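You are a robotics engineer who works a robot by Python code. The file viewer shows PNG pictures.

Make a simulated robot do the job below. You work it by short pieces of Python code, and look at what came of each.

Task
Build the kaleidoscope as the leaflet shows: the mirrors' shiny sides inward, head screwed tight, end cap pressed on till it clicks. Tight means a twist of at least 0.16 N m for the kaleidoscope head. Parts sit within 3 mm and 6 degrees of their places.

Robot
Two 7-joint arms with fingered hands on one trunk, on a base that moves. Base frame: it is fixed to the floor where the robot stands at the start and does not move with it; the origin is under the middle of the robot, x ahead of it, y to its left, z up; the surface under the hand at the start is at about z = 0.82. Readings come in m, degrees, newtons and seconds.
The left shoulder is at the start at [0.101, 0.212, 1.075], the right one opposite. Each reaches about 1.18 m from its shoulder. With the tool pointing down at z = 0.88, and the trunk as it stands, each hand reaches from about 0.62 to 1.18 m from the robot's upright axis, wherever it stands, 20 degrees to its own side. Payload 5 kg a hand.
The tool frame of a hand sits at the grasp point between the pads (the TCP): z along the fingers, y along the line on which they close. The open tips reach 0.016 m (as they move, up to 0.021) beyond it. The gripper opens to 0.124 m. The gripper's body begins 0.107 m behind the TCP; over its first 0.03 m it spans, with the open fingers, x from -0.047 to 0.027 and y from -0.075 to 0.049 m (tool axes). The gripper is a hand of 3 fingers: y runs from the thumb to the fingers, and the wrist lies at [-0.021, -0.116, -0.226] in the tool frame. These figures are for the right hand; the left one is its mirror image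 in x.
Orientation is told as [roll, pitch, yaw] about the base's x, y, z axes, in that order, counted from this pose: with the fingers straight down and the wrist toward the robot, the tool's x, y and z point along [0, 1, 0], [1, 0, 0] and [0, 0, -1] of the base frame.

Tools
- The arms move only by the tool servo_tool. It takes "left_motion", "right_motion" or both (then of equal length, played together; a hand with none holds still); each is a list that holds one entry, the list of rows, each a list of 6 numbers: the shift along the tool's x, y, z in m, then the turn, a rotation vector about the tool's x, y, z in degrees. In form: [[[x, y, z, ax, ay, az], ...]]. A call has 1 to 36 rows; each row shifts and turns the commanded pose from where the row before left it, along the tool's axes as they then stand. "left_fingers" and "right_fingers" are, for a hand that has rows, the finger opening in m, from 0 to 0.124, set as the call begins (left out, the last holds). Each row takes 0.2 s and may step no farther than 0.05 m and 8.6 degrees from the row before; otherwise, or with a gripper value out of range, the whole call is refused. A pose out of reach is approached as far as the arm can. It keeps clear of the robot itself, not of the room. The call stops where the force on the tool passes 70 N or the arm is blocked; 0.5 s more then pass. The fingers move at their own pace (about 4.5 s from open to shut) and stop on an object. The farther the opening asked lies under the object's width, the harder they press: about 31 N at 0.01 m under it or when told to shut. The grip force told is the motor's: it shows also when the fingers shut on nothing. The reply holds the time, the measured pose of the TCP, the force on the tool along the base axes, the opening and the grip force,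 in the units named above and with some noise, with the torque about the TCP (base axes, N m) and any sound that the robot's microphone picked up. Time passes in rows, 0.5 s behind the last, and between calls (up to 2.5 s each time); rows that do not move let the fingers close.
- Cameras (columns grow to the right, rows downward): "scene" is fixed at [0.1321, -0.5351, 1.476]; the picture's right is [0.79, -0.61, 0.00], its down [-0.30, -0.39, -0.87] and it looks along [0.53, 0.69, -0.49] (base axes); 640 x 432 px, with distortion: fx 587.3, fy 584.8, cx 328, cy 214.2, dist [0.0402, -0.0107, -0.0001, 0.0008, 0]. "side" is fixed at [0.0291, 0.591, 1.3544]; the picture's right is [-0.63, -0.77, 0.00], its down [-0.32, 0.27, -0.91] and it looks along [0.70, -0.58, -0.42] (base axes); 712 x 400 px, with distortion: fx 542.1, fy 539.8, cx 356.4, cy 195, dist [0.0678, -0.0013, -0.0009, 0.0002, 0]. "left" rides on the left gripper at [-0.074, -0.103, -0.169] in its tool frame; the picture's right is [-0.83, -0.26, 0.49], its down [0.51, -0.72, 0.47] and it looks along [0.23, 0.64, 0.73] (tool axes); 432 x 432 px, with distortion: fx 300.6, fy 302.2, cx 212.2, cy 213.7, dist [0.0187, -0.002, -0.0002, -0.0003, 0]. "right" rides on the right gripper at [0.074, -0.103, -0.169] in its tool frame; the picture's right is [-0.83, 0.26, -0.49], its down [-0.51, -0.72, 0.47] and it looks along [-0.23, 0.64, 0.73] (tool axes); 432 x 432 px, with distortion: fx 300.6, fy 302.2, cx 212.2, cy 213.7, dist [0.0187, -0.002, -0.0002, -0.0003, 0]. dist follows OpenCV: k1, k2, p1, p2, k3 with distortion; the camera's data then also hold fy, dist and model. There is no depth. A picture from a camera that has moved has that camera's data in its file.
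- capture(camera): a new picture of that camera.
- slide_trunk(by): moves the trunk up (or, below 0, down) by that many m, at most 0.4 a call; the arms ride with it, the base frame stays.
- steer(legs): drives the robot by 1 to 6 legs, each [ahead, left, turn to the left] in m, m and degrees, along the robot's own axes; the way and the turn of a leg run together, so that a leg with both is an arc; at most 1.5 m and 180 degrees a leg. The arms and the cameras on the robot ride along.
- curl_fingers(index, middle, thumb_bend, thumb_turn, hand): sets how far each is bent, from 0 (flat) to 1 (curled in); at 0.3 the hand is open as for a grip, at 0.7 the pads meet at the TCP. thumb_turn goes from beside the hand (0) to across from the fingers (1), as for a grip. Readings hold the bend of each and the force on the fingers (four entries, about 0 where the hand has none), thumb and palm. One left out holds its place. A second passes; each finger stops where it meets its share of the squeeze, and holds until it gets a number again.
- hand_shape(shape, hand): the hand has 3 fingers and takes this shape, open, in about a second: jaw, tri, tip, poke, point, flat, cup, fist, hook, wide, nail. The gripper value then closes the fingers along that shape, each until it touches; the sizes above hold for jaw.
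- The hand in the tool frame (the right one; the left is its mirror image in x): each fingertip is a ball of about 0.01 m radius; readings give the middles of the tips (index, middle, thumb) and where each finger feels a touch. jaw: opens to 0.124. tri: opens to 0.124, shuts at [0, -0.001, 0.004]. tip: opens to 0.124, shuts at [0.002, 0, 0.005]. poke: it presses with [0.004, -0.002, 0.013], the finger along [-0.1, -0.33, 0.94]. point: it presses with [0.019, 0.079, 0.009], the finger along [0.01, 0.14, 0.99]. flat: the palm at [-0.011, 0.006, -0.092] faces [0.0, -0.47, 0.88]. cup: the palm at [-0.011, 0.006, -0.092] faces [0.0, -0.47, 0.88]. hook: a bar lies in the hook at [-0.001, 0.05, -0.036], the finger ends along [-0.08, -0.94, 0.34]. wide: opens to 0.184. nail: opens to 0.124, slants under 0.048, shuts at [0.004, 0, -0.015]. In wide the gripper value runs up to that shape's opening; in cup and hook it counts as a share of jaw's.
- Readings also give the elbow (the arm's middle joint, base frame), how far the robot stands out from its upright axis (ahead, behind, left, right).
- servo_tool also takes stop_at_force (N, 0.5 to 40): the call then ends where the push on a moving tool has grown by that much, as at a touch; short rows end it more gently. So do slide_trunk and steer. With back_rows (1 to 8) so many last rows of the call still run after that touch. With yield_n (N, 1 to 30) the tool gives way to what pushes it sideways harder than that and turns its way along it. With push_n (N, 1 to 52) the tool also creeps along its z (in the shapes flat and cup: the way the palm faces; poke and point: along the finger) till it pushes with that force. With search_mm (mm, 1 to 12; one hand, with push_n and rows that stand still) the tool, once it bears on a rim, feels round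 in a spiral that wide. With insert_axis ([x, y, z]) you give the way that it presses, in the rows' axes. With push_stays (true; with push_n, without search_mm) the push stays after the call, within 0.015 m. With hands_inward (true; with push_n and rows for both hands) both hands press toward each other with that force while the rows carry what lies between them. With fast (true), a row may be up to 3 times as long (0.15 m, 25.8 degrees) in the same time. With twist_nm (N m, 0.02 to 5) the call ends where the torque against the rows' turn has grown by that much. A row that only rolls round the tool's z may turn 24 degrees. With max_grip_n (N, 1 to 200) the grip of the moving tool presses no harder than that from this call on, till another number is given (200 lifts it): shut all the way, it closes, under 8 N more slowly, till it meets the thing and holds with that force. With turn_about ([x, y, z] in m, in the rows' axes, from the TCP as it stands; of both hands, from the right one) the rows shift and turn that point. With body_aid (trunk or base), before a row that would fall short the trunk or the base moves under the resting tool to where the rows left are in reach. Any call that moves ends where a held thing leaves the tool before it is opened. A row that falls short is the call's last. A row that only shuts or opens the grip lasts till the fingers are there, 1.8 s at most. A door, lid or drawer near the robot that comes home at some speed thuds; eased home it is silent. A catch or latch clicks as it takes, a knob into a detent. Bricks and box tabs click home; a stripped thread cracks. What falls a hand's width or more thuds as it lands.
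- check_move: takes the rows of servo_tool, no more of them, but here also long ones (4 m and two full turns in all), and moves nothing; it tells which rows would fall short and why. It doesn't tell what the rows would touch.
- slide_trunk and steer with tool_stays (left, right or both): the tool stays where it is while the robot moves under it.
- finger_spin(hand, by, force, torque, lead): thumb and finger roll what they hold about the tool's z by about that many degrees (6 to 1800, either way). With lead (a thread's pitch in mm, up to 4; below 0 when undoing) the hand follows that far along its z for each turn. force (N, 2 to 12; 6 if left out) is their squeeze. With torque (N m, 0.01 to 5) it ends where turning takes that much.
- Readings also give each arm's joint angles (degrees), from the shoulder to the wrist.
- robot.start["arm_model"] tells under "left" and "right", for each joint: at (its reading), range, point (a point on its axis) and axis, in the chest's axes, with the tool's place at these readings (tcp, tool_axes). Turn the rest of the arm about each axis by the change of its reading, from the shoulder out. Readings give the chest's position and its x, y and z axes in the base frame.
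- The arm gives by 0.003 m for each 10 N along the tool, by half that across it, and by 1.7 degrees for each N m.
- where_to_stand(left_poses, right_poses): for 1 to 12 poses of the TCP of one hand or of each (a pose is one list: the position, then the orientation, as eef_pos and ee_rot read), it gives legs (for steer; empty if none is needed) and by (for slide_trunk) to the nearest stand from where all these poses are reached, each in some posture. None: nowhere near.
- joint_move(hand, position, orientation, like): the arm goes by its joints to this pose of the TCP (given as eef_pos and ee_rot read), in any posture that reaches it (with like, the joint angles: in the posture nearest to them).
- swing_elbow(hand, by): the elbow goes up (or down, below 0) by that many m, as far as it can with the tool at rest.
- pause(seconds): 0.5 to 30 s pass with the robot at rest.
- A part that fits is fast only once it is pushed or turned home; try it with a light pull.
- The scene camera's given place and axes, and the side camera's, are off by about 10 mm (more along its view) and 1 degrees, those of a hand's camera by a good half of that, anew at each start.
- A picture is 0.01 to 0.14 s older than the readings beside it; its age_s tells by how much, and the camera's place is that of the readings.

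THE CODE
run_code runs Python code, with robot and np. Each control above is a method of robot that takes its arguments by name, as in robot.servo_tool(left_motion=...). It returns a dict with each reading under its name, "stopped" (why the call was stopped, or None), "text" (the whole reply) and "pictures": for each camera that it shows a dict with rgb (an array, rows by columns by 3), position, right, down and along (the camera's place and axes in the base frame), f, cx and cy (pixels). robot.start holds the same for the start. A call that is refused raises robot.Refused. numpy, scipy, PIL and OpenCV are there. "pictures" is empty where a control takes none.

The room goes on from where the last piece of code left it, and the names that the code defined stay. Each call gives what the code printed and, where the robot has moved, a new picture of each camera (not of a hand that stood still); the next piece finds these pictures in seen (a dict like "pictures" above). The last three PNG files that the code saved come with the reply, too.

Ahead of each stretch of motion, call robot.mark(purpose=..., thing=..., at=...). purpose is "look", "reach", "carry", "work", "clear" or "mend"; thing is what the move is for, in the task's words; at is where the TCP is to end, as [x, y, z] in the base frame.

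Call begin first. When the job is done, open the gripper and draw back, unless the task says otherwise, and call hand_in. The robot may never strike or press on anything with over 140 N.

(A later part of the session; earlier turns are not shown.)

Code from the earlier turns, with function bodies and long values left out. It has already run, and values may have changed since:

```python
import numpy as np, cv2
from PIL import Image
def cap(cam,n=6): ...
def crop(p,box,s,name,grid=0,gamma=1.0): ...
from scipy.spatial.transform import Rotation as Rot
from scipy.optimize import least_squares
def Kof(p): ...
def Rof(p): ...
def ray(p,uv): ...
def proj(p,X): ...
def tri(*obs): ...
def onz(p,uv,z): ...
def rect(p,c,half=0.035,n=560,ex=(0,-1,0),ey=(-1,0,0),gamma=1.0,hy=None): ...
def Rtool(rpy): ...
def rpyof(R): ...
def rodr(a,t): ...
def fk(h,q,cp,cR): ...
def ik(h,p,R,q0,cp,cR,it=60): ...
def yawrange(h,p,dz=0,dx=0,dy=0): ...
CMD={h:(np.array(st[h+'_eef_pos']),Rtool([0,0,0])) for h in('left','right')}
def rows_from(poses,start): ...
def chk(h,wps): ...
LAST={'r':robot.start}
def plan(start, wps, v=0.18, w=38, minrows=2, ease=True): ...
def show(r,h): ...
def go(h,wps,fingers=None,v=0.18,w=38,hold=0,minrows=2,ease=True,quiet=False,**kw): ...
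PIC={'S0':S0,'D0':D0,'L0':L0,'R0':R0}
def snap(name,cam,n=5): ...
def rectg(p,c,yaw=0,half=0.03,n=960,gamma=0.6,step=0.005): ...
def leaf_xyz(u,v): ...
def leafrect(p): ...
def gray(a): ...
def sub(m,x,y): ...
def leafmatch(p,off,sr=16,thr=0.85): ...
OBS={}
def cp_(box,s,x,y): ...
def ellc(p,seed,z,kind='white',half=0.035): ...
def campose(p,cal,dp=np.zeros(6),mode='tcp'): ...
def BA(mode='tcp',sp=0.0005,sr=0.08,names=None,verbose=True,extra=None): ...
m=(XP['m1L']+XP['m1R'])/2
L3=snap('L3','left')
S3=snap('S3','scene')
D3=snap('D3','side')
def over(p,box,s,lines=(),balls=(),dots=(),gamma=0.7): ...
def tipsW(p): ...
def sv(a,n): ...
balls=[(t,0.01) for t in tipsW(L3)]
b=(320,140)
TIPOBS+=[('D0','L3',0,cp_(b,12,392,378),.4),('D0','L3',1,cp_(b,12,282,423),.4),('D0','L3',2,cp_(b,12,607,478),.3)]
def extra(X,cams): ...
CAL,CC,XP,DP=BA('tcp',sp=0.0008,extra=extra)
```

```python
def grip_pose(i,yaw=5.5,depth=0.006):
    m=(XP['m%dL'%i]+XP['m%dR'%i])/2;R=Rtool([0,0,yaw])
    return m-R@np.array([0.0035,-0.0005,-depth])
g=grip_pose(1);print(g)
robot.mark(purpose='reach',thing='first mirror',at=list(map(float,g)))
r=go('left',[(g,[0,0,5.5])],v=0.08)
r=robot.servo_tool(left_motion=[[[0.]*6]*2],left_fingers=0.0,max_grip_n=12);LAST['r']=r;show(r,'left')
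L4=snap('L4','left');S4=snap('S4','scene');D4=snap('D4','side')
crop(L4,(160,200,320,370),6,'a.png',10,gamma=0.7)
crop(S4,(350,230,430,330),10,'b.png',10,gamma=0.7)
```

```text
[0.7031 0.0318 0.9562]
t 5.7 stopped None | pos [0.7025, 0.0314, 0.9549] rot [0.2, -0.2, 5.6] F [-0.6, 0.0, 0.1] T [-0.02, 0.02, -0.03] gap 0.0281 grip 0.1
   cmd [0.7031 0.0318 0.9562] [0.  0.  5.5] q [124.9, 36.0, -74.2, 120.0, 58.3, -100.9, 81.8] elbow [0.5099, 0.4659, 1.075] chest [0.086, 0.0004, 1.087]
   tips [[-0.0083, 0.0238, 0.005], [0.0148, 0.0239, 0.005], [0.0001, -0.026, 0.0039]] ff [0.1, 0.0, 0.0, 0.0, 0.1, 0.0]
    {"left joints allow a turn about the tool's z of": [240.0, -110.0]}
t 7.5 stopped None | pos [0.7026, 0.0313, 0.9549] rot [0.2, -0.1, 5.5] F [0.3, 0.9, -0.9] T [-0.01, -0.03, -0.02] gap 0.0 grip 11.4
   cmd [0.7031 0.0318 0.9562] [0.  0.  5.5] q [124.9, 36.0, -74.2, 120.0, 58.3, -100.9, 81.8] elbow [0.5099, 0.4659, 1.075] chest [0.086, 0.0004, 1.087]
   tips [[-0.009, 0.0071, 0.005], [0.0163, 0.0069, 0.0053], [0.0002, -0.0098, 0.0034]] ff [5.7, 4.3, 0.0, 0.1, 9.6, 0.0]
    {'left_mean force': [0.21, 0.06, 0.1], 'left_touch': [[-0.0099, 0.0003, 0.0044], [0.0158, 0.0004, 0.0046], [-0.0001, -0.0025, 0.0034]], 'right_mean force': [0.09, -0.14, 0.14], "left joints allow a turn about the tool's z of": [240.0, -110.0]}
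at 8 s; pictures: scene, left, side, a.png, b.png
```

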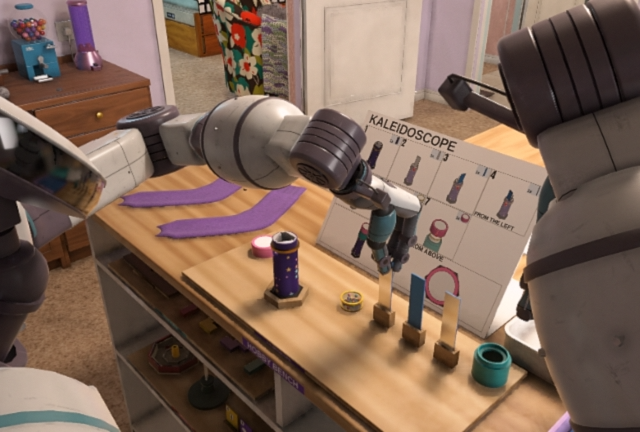

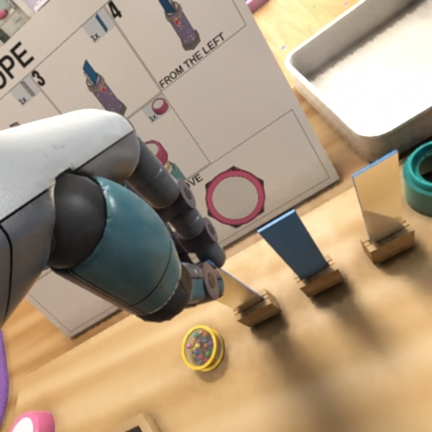

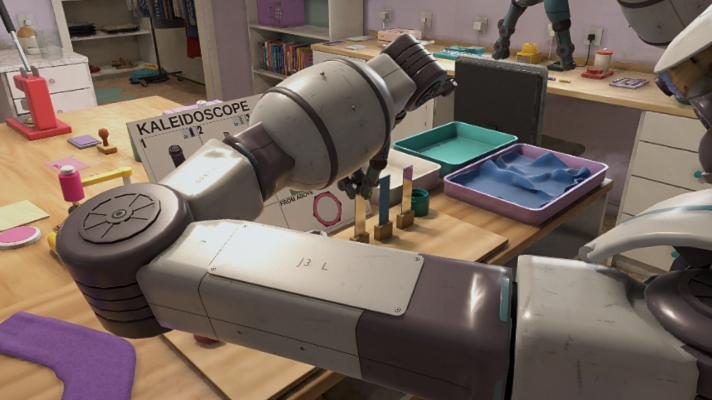

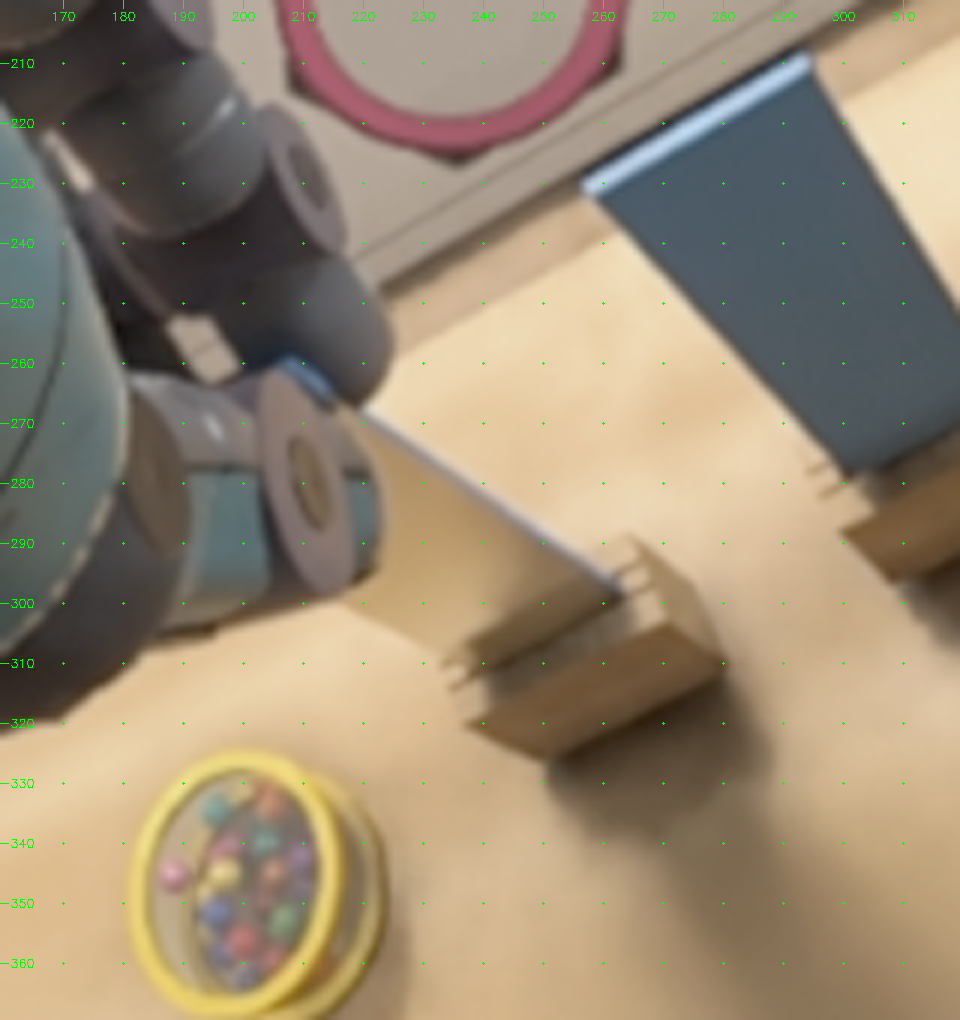

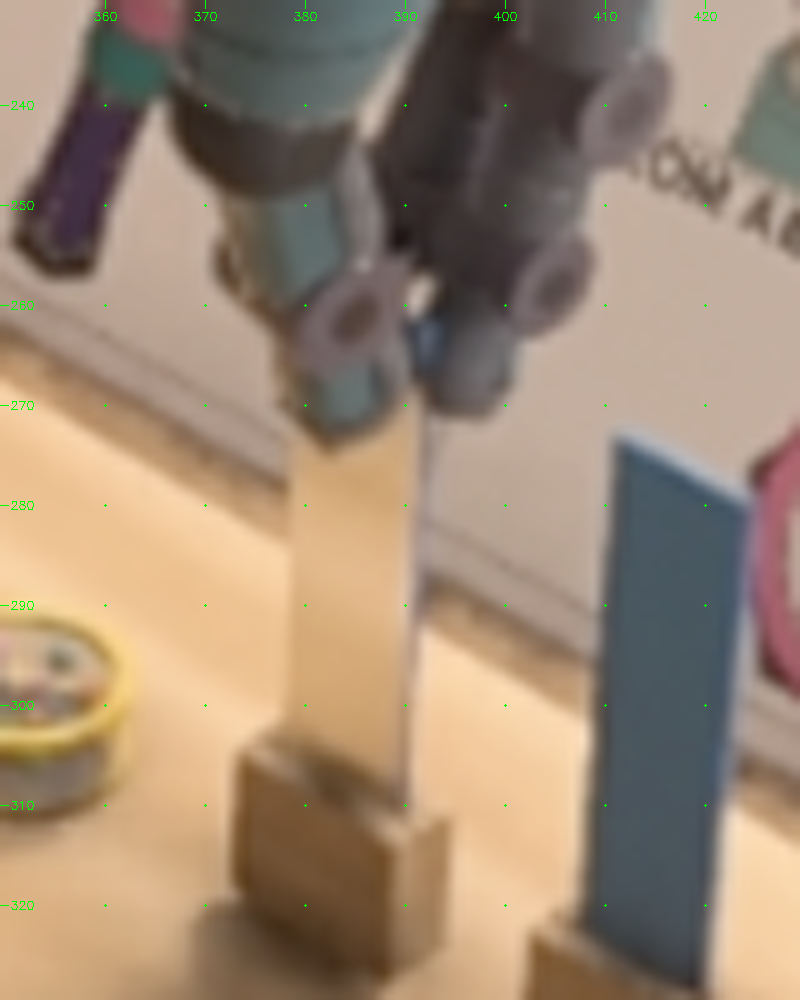

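```python
def tubefit(XP):
    def mod(q):
        o={}
        for k,(a,s) in dict(c1=(0,1),c2=(0,-1),c3=(-120,1),c4=(-120,-1),c5=(120,1),c6=(120,-1)).items():
            t=np.radians(q[3]+a);o[k]=q[:3]+q[4]*np.array([np.cos(t),np.sin(t),0])+s*q[5]*np.array([-np.sin(t),np.cos(t),0])
        return o
    s=least_squares(lambda q:np.concatenate([v-XP[k] for k,v in mod(q).items() if k in XP])*1e3,[0.612,0.197,0.959,6,0.013,0.014]);print('tube',s.x,np.abs(s.fun).max());return s.x
TQ=tubefit(XP);TC=TQ[:3];TY=TQ[3]
def slot(a,rad=0.0105):
    t=np.radians(TY+a);return TC+rad*np.array([np.cos(t),np.sin(t),0])
tg=slot(0)-Rtool([0,0,TY])@np.array([0.0035,-0.0012,0]);print(tg)
g=CMD['left'][0]
robot.mark(purpose='carry',thing='first mirror',at=[float(tg[0]),float(tg[1]),0.977])
r=go('left',[(g+[0,0,0.04],[0,0,5.5]),([0.675,0.10,1.075],[0,0,5.7]),([tg[0],tg[1],1.09],[0,0,TY])],v=0.13)
L5=snap('L5','left');S5=snap('S5','scene');D5=snap('D5','side')
crop(L5,(190,245,320,375),8,'a.png',10,gamma=0.7)
crop(S5,(255,150,335,260),10,'b.png',10,gamma=0.8)
crop(D5,(270,150,350,260),10,'c.png',10,gamma=0.8)
```

```text
tube [0.6119 0.1967 0.959  5.6752 0.0132 0.0139] 0.40621317161271264
[0.6239 0.1944 0.959 ]
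t 10.1 stopped None | pos [0.6242, 0.1949, 1.0881] rot [-0.1, -0.3, 5.5] F [-0.5, -0.3, 0.3] T [-0.03, -0.01, 0.04] gap 0.0 grip 11.8
   cmd [0.6239 0.1944 1.09  ] [0.   0.   5.68] q [135.4, 56.5, -64.7, 128.0, 77.1, -103.2, 71.2] elbow [0.3872, 0.5937, 1.1362] chest [0.0858, 0.0005, 1.0871]
   tips [[-0.009, 0.0071, 0.005], [0.0163, 0.0069, 0.0053], [0.0002, -0.0098, 0.0034]] ff [6.1, 3.6, 0.1, 0.1, 9.8, 0.1]
    {'left_touch': [[-0.0093, 0.0, 0.0044], [0.0166, -0.0005, 0.0039], [-0.0003, -0.0028, 0.0039]], "left joints allow a turn about the tool's z of": [200.0, -70.0]}
at 10 s; pictures: scene, left, side, a.png, b.png, c.png
```

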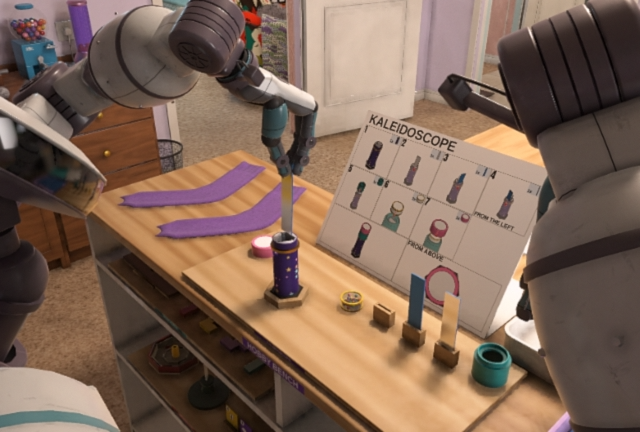

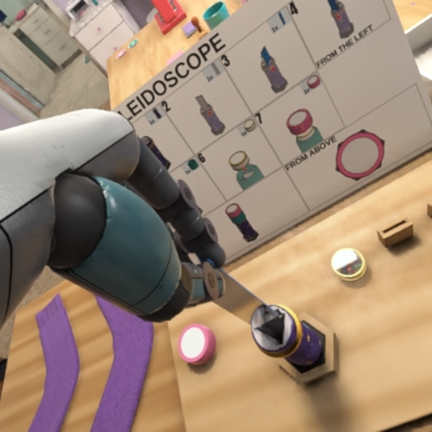

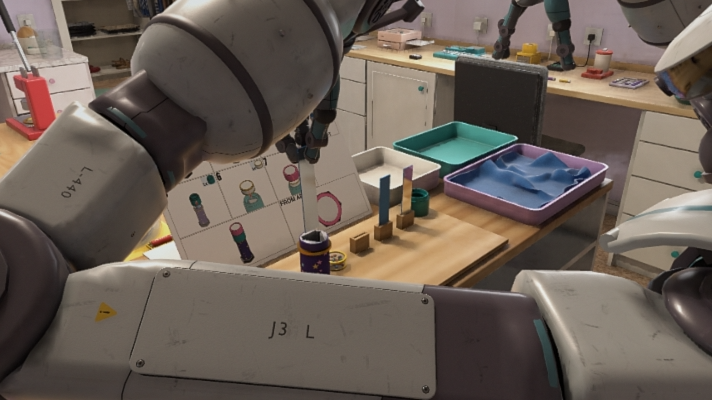

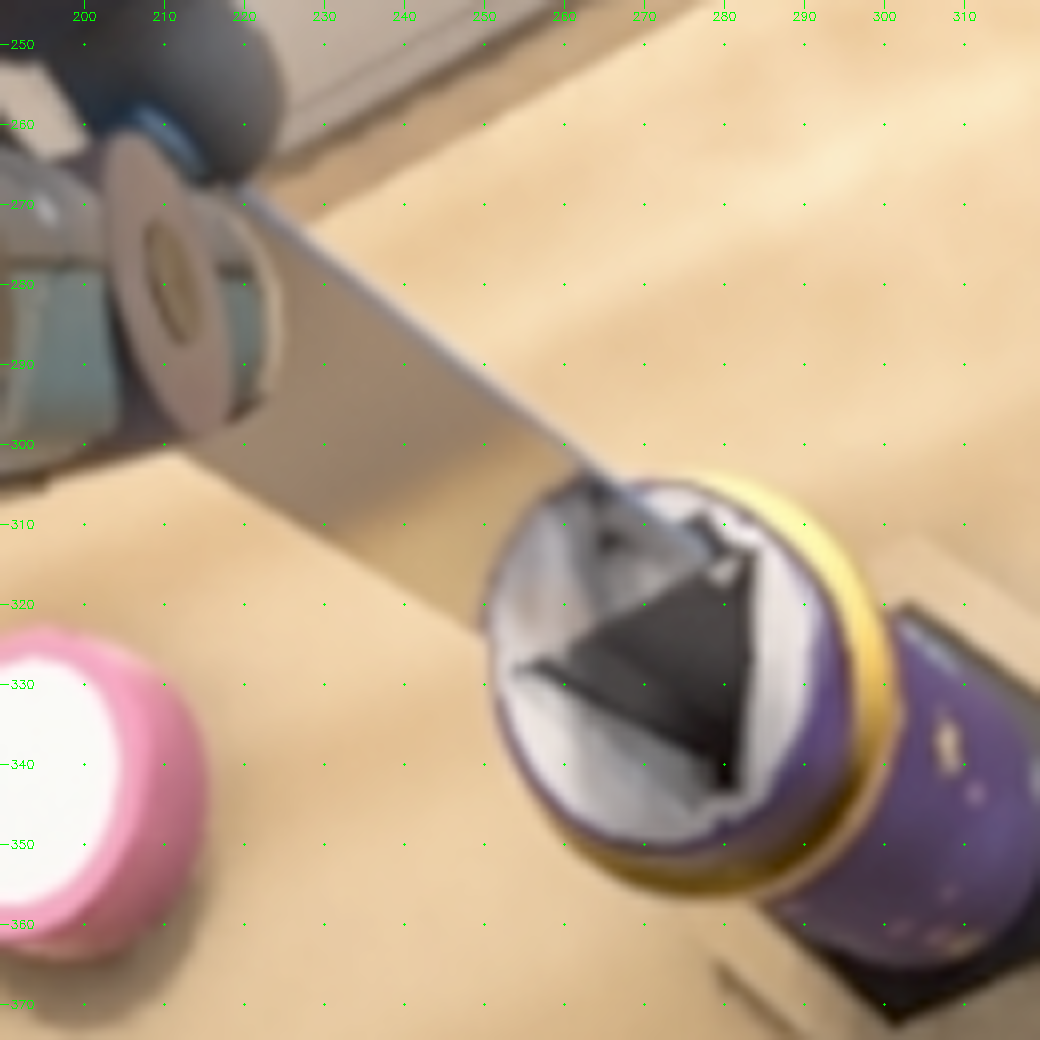

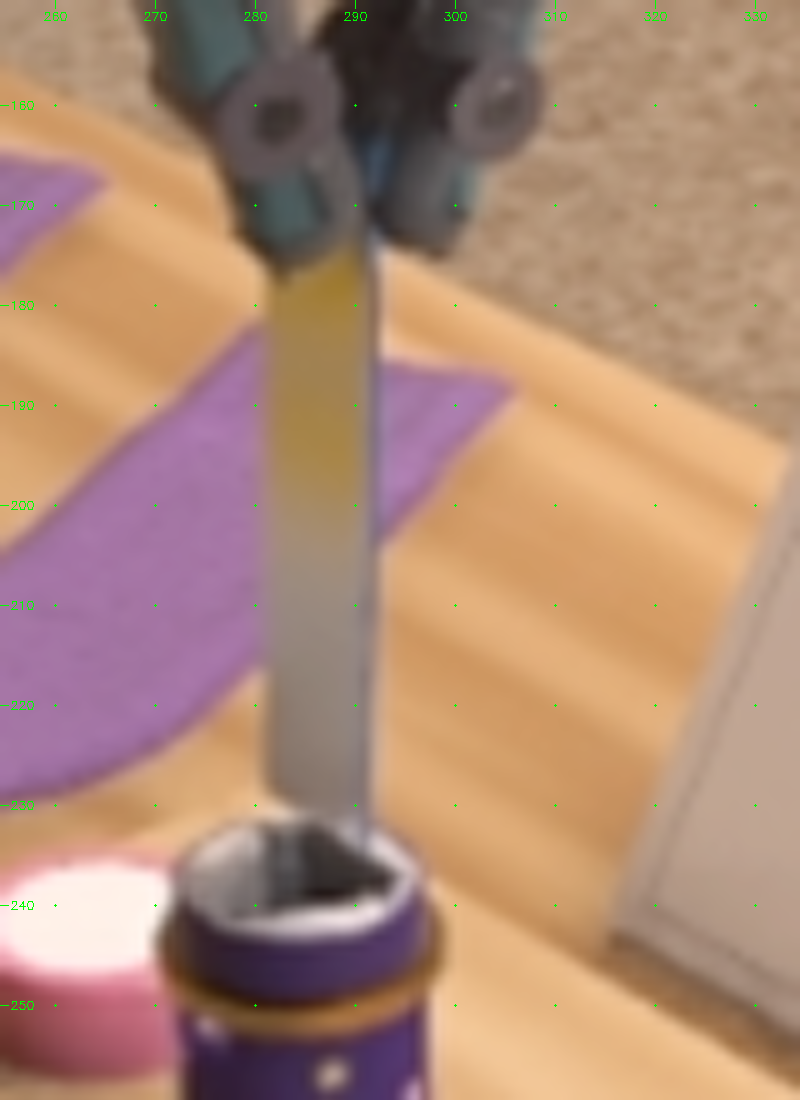

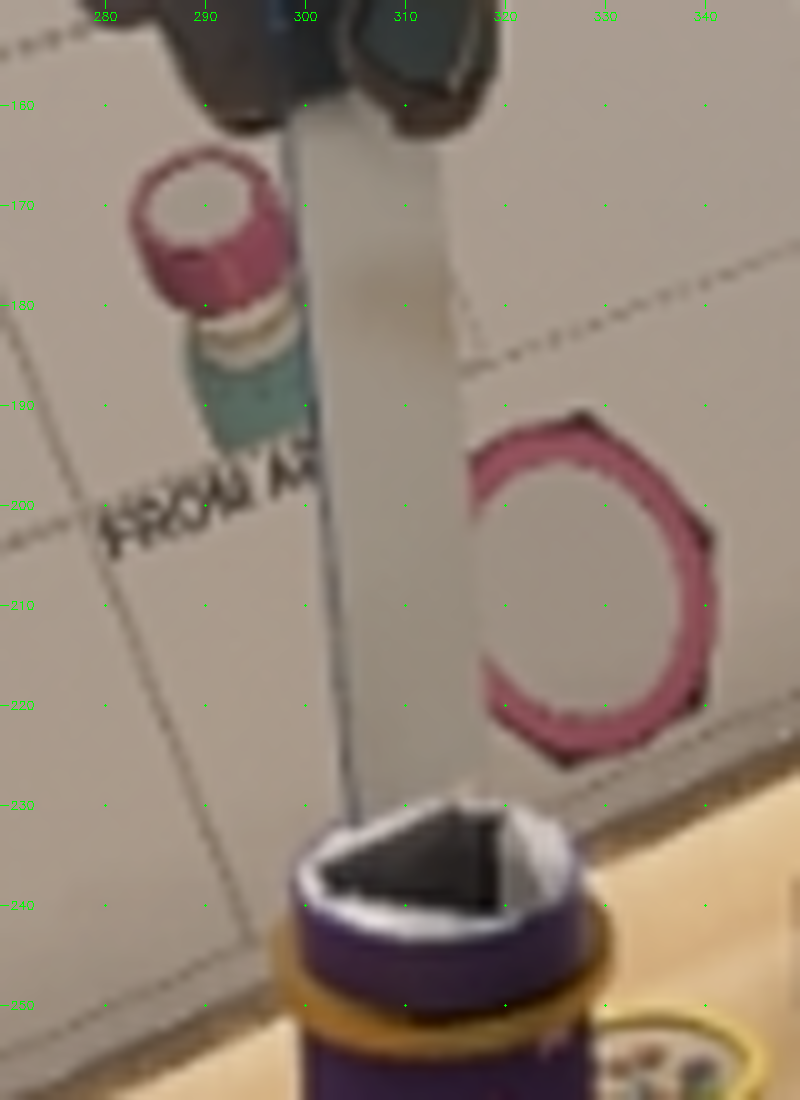

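```python
OBS['L5']=leafmatch(L5,(3,-30),thr=0.92);print(list(OBS['L5']))
OBS['L5']['cap']=ellc(L5,(193,342),0.853)[0]
b=(190,245);OBS['L5'].update(c2=cp_(b,8,704,511),c3=cp_(b,8,762,549),c6=cp_(b,8,510,672))
OBS['L4']=leafmatch(L4,(3,-32),thr=0.92)
b=(160,200);OBS['L4'].update(m2L=cp_(b,6,583,192),m2R=cp_(b,6,809,59))
CAL,CC,XP,DP=BA('tcp',sp=0.0008,extra=extra);TQ=tubefit(XP);TC=TQ[:3];TY=TQ[3]
MW,MT=0.026,0.002
def mpose(q): # bottom centre, rotation: local x = back normal, y = width, z = up
    return q[:3],Rot.from_euler('ZYX',[q[5],q[4],q[3]],degrees=True).as_matrix()
def mpt(q,sx,sy,h):
    c,R=mpose(q);return c+R@np.array([sx*MT/2,sy*MW/2,h*q[6]])
def mfit(obs,q0,Lsig=0.01,ex=None):
    def f(q):
        o=[]
        for cam,uv,sx,sy,h in obs:
            if h is None:
                a,b=proj(cam,[mpt(q,sx,sy,0),mpt(q,sx,sy,1)]);d=(b-a)/np.linalg.norm(b-a);e=np.array(uv)-a;o.append((d[0]*e[1]-d[1]*e[0])/0.25)
            else:o+=list((proj(cam,mpt(q,sx,sy,h))[0]-uv)/0.6)
        o.append((q[6]-q0[6])/Lsig)
        if ex:o+=list(ex(q))
        return o
    s=least_squares(f,q0,x_scale=[1e-3]*3+[1]*3+[1e-3],loss='soft_l1');print('mirror',s.x,'res',np.round(s.fun,1));print('  sd',np.sqrt(np.diag(np.linalg.inv(s.jac.T@s.jac))));return s.x
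def mlines(q): return [[mpt(q,sx,*z) for z in((1,0),(1,1),(-1,1),(-1,0),(1,0))] for sx in(-1,1)]
def tlines():
    th=np.linspace(0,2*np.pi,50);o=[TC+0.022*np.c_[np.cos(th),np.sin(th),0*th]]
    for a in(0,120,240):
        t=np.radians(TY+a);u=np.array([-np.sin(t),np.cos(t),0]);o.append([slot(a,0.0132)-0.014*u,slot(a,0.0132)+0.014*u])
    return o
def O(cam,b,s,L): return [(cam,cp_(b,s,x,y),sx,sy,h) for x,y,sx,sy,h in L]
N=None
obs=O(CC['L5'],(190,245),8,[(250,200,0,-1,N),(560,442,0,-1,N),(705,555,0,-1,0),(185,455,-1,1,N),(480,635,-1,1,N),(140,112,0,-1,1)])\
+O(CC['S0'],(255,150),10,[(374,300,0,-1,N),(368,600,0,-1,N),(362,820,0,-1,N),(362,845,0,-1,0),(264,350,-1,1,N),(267,650,-1,1,N),(268,790,-1,1,0)])\
+O(CC['D0'],(270,150),10,[(290,150,0.5,1,N),(324,500,0.5,1,N),(351,800,0.5,1,N),(442,170,-1,-1,N),(470,490,-1,-1,N),(483,690,-1,-1,N)])
q=mfit(obs,np.r_[slot(0)+[0,0,0.007],0,0,6,0.128])
def rel(q,a,p):
    Rs=Rot.from_euler('z',TY+a,degrees=True).as_matrix();Rt=Rtool(p['rot'])
    print('bottom (radial, lateral, up) mm',(Rs.T@(q[:3]-TC)*1e3).round(1),'top',(Rs.T@(mpt(q,0,0,1)-TC)*1e3).round(1),'yaw err',round(q[5]-TY-a,1))
    print('in tool: bottom',Rt.T@(q[:3]-p['tcp']),'top',Rt.T@(mpt(q,0,0,1)-p['tcp']))
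rel(q,0,L5)
def withrgb(c,p): d=dict(c);d['rgb']=p['rgb'];return d
sv(over(CC['L5'],(190,245,320,375),8,mlines(q)+tlines()),'a.png')
sv(np.hstack([over(withrgb(CC['S0'],S5),(255,150,335,260),8,mlines(q)+tlines()),over(withrgb(CC['D0'],D5),(270,150,350,260),8,mlines(q)+tlines())]),'b.png')
```

```text
['lf_DO', 'lf_OP', 'lf_PE', 'lf_n2', 'lf_n3', 'lf_n4', 'lf_t2', 'lf_t3', 'lf_fr', 'lf_lf', 'lf_n6', 'lf_n7', 'lf_i7', 'lf_t6', 'lf_t7', 'lf_fa', 'lf_ab', 'lf_fin', 'lf_rg']
tcp cost 38.1 436 186
  scene [  9.1 -11.5  -0.1] [ 0.38 -0.19 -0.53]
  side [ 3.7 -0.5  1. ] [-0.43 -0.39 -0.05]
  left [ 2.1  4.4 -3.6] [ 0.15 -0.18  0.03]
  right [ -1.4   2.3 -13.1] [-0.08  0.21 -0.08]
  S0 rms 0.12
  D0 rms 0.12
  L0 rms 0.04 [ 0.45 -0.3  -0.6 ] [-0.01 -0.03 -0.02]
  L1 rms 0.07 [ 0.26 -0.26  1.02] [-0.01 -0.02  0.  ]
  L2 rms 0.09 [-0.68 -0.   -0.9 ] [-0.02  0.04 -0.08]
  R0 rms 0.13 [-0.16  0.03  0.02] [-0.01 -0.01 -0.  ]
  L3 rms 0.12 [-0.3   0.22 -0.69] [0.01 0.04 0.07]
  L5 rms 0.11 [-0.12  0.18  0.59] [0.07 0.   0.01]
  L4 rms 0.14 [0.16 0.1  0.51] [-0.04 -0.04  0.02]
   cell [0.6887 0.1031 0.8509]
   head [ 0.7483 -0.1541  0.8768]
   m1L [0.7013 0.0486 0.9612]
   m1R [0.7033 0.0219 0.9631]
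   m2L [ 0.7075 -0.0159  0.9623]
   m2R [ 0.7098 -0.0428  0.9634]
   m3L [ 0.7142 -0.0805  0.9626]
   m3R [ 0.7164 -0.1073  0.9638]
   boardFR [ 0.8012 -0.1863  0.8332]
   cap [0.6607 0.3495 0.8561]
   c1 [0.6235 0.2118 0.9596]
   c2 [0.6265 0.1845 0.9589]
   c3 [0.6191 0.179  0.9597]
   c6 [0.6156 0.2155 0.9594]
   c4 [0.5937 0.1905 0.959 ]
tube [0.6119 0.1968 0.9593 5.6763 0.0132 0.0138] 0.44106856998549215
mirror [ 0.6162  0.197   0.9686 -0.2994  3.1325  7.2787  0.1293] res [ 0.1  0.5 -0.3  0.2 -0.6  0.  -0.2  0.3  0.  -0.6 -1.6  0.6 -0.1 -0.2  1.7 -1.   0.3 -0.1  0.4  0.  -0.4  0.4 -0.9  0.1]
  sd [0.0003 0.0002 0.0008 0.159  0.229  0.6856 0.0011]
bottom (radial, lateral, up) mm [ 4.3 -0.2  9.3] top [ 11.4   0.7 138.4] yaw err 1.6
in tool: bottom [ 0.0031 -0.0083  0.1194] top [ 0.0037 -0.0006 -0.0096]
at 10 s; pictures: a.png, b.png
```

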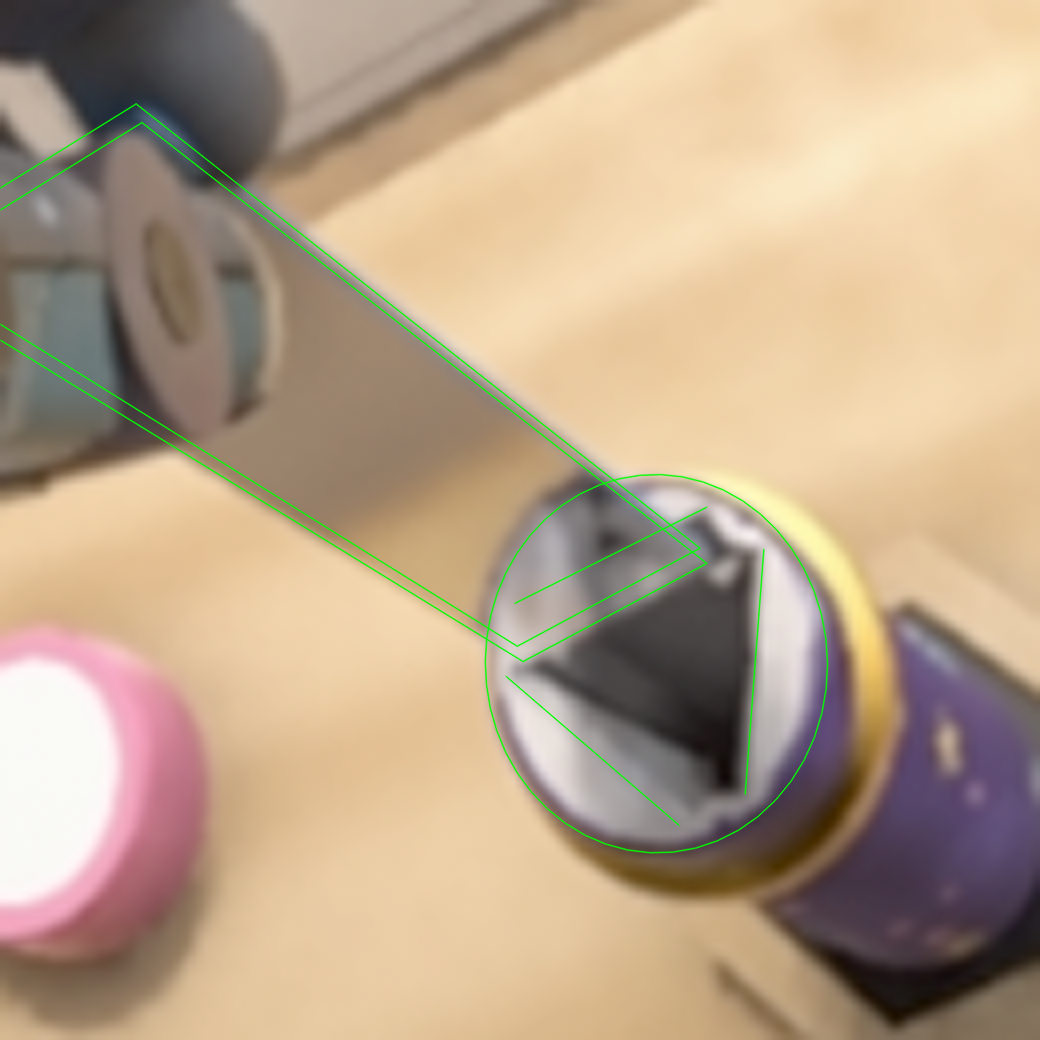

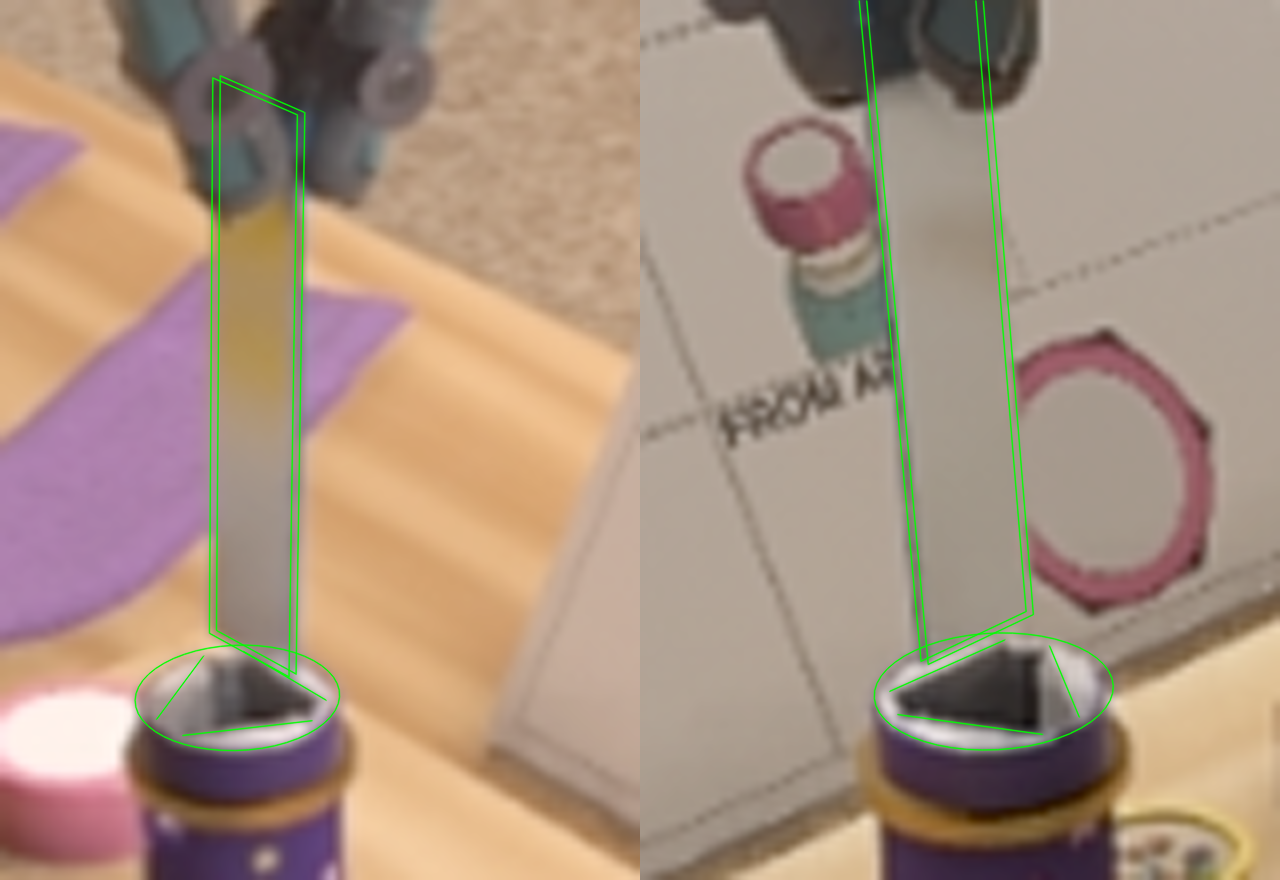

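```python
def set_inhand(q,h='left'):
    c,R=mpose(q);p,Rt=CMD[h];global INH;INH=(Rt.T@(c-p),Rt.T@R)
def pose_for(a,up,rad=0.0105,lat=0.0,tilt=0.0):
    Rs=Rot.from_euler('z',TY+a,degrees=True).as_matrix();c=TC+Rs@np.array([rad,lat,up]);Rm=Rs@Rot.from_euler('y',tilt,degrees=True).as_matrix()
    Rt=Rm@INH[1].T;return c-Rt@INH[0],rpyof(Rt)
q[5]=TY+0.8;set_inhand(q)
w1=pose_for(0,0.006,0.0107);w2=pose_for(0,0.0015,0.0107);print(w1,w2)
r=go('left',[w1,w2],v=0.02,w=10)
L6=snap('L6','left');S6=snap('S6','scene');D6=snap('D6','side')
def refine(name,off=(3,-30),thr=0.92,more={}):
    # pose of a hand picture from the known points
    p=PIC[name];ob=leafmatch(p,off,thr=thr);ob.update(more);ks=[k for k in ob if k in XP];OBS[name]=ob
    def f(d):
        c=campose(p,CAL,d);o=[d/np.r_[[0.0008]*3,[np.radians(0.08)]*3]]
        if ks:o.append(((proj(c,[XP[k] for k in ks])-[ob[k] for k in ks])/0.25).ravel())
        return np.concatenate(o)
    s=least_squares(f,np.zeros(6),x_scale=1e-3,loss='cauchy',f_scale=2);print(name,len(ks),'dp',(s.x[:3]*1e3).round(2),np.degrees(s.x[3:]).round(2),'max res',np.abs(s.fun).max().round(1));CC[name]=campose(p,CAL,s.x);return CC[name]
refine('L6')
def qnow(h='left'):
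    p,Rt=CMD[h];e=Rot.from_matrix(Rt@INH[1]).as_euler('ZYX',degrees=True);return np.r_[p+Rt@INH[0],e[2],e[1],e[0],0.129]
qn=qnow()
crop(L6,(220,270,320,370),10,'a.png',gamma=0.7)
sv(over(CC['L6'],(220,270,320,370),10,mlines(qn)+tlines()),'b.png')
sv(np.hstack([over(withrgb(CC['S0'],S6),(260,160,310,260),10,mlines(qn)),over(withrgb(CC['D0'],D6),(285,160,335,260),10,mlines(qn))]),'c.png')
```

```text
(array([0.6236, 0.1939, 1.0869]), array([ 0.3437, -3.128 ,  4.8576])) (array([0.6236, 0.1939, 1.0824]), array([ 0.3437, -3.128 ,  4.8576]))
t 11.2 stopped None | pos [0.6231, 0.1927, 1.0809] rot [0.3, -2.8, 5.1] F [-0.1, 0.3, -0.3] T [0.0, -0.03, -0.03] gap 0.0 grip 11.5
   cmd [0.6236 0.1939 1.0824] [ 0.34 -3.13  4.86] q [135.6, 57.3, -66.0, 130.1, 74.6, -101.6, 71.8] elbow [0.3838, 0.5933, 1.1335] chest [0.086, 0.0005, 1.0867]
   tips [[-0.009, 0.0071, 0.005], [0.0163, 0.0069, 0.0053], [0.0002, -0.0098, 0.0034]] ff [6.1, 3.6, 0.0, 0.0, 9.8, 0.0]
    {'left_touch': [[-0.009, -0.0005, 0.0038], [0.0162, -0.0009, 0.0041], [-0.0005, -0.0018, 0.004]], "left joints allow a turn about the tool's z of": [210.0, -70.0]}
L6 19 dp [1.1  0.34 0.32] [ 0.07 -0.02 -0.01] max res 1.4
at 11 s; pictures: scene, left, side, a.png, b.png, c.png
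```

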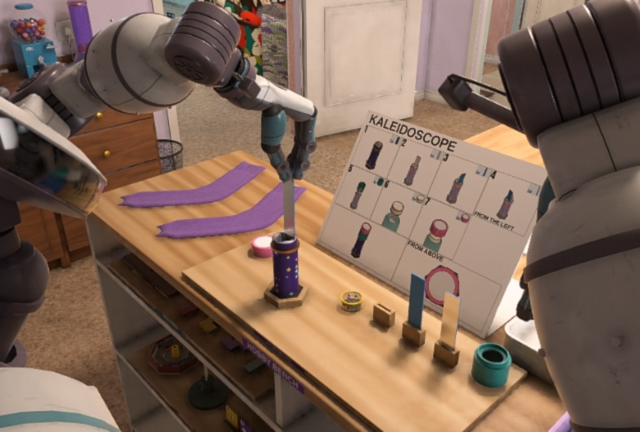

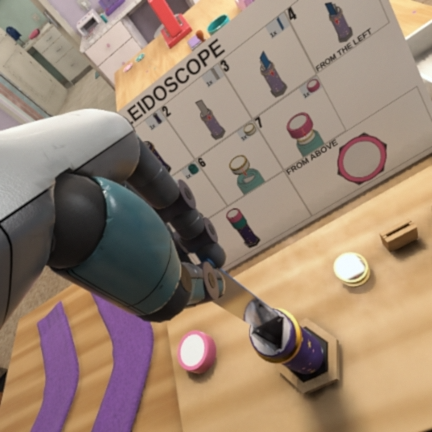

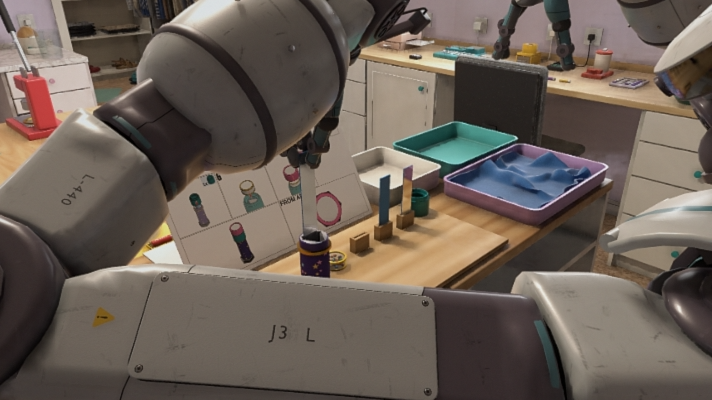

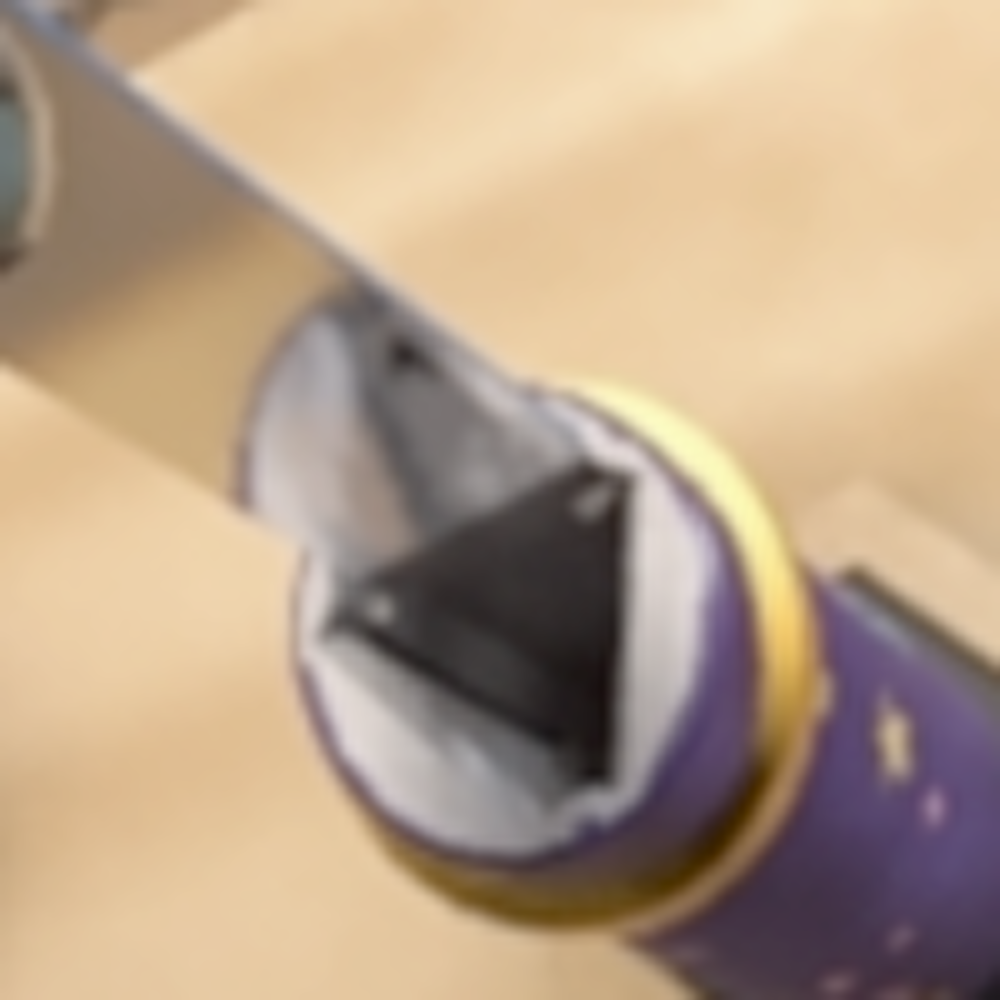

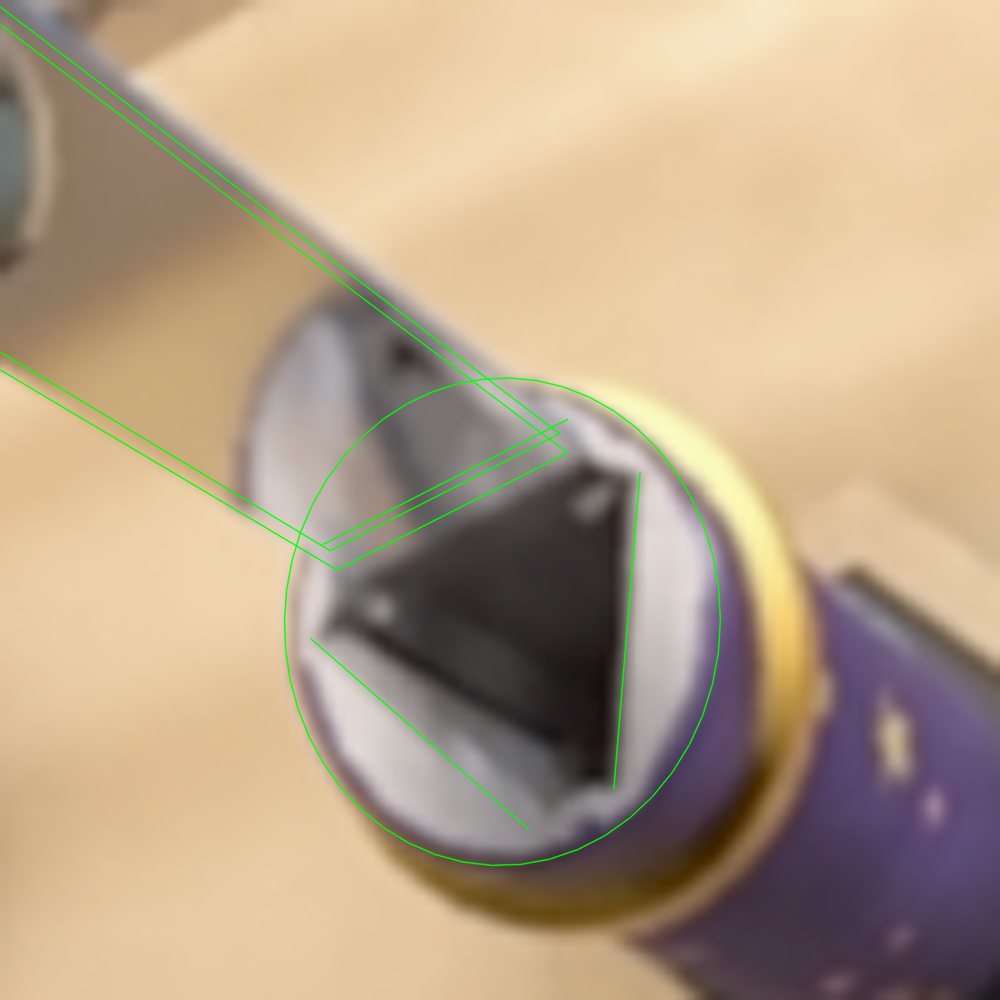

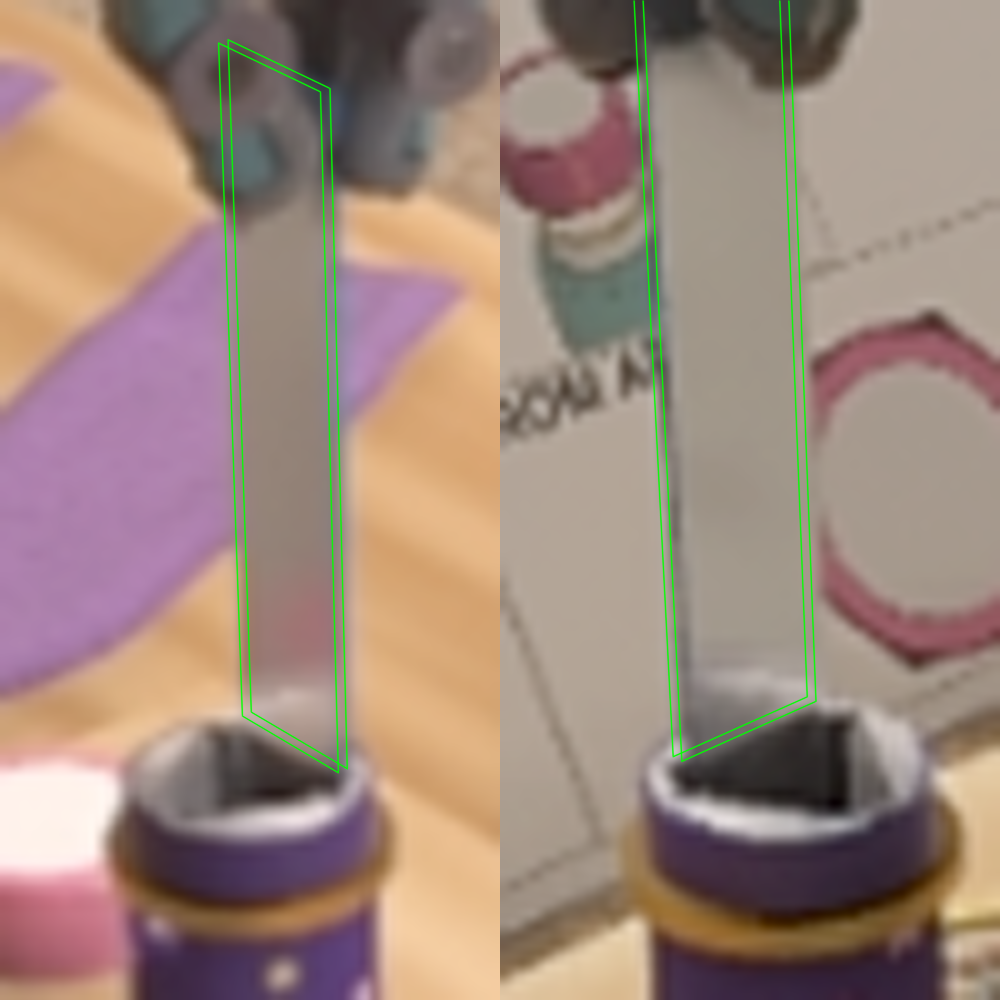

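```python
r=go('left',[pose_for(0,-0.004,0.0107,0.0006),pose_for(0,-0.02,0.0105,0.0007),pose_for(0,-0.103,0.0105,0.0007)],v=0.025,stop_at_force=3.5)
L7=snap('L7','left');S7=snap('S7','scene');D7=snap('D7','side')
crop(L7,(160,220,320,380),6,'a.png',gamma=0.7)
sv(np.hstack([over(withrgb(CC['S0'],S7),(255,170,315,270),10),over(withrgb(CC['D0'],D7),(280,170,340,270),10)]),'c.png')
```

```text
t 16.0 stopped None | pos [0.6226, 0.194, 0.9768] rot [0.3, -2.8, 5.0] F [-0.4, 0.7, 0.0] T [-0.01, -0.02, -0.01] gap 0.0 grip 12.1
   cmd [0.6233 0.1945 0.9779] [ 0.34 -3.13  4.86] q [126.8, 60.7, -70.6, 136.1, 64.6, -95.5, 75.3] elbow [0.3655, 0.6142, 1.0869] chest [0.0846, 0.0013, 1.0874]
   tips [[-0.0083, 0.0065, 0.0048], [0.0141, 0.0061, 0.004], [0.0002, -0.0098, 0.0034]] ff [6.3, 4.2, 0.0, 0.0, 10.2, 0.1]
    {'left_touch': [[-0.0077, 0.0002, 0.0038], [0.0146, -0.0013, 0.0039], [-0.0007, -0.0018, 0.0032]], "left joints allow a turn about the tool's z of": [240.0, -100.0]}
at 16 s; pictures: scene, left, side, a.png, c.png
```

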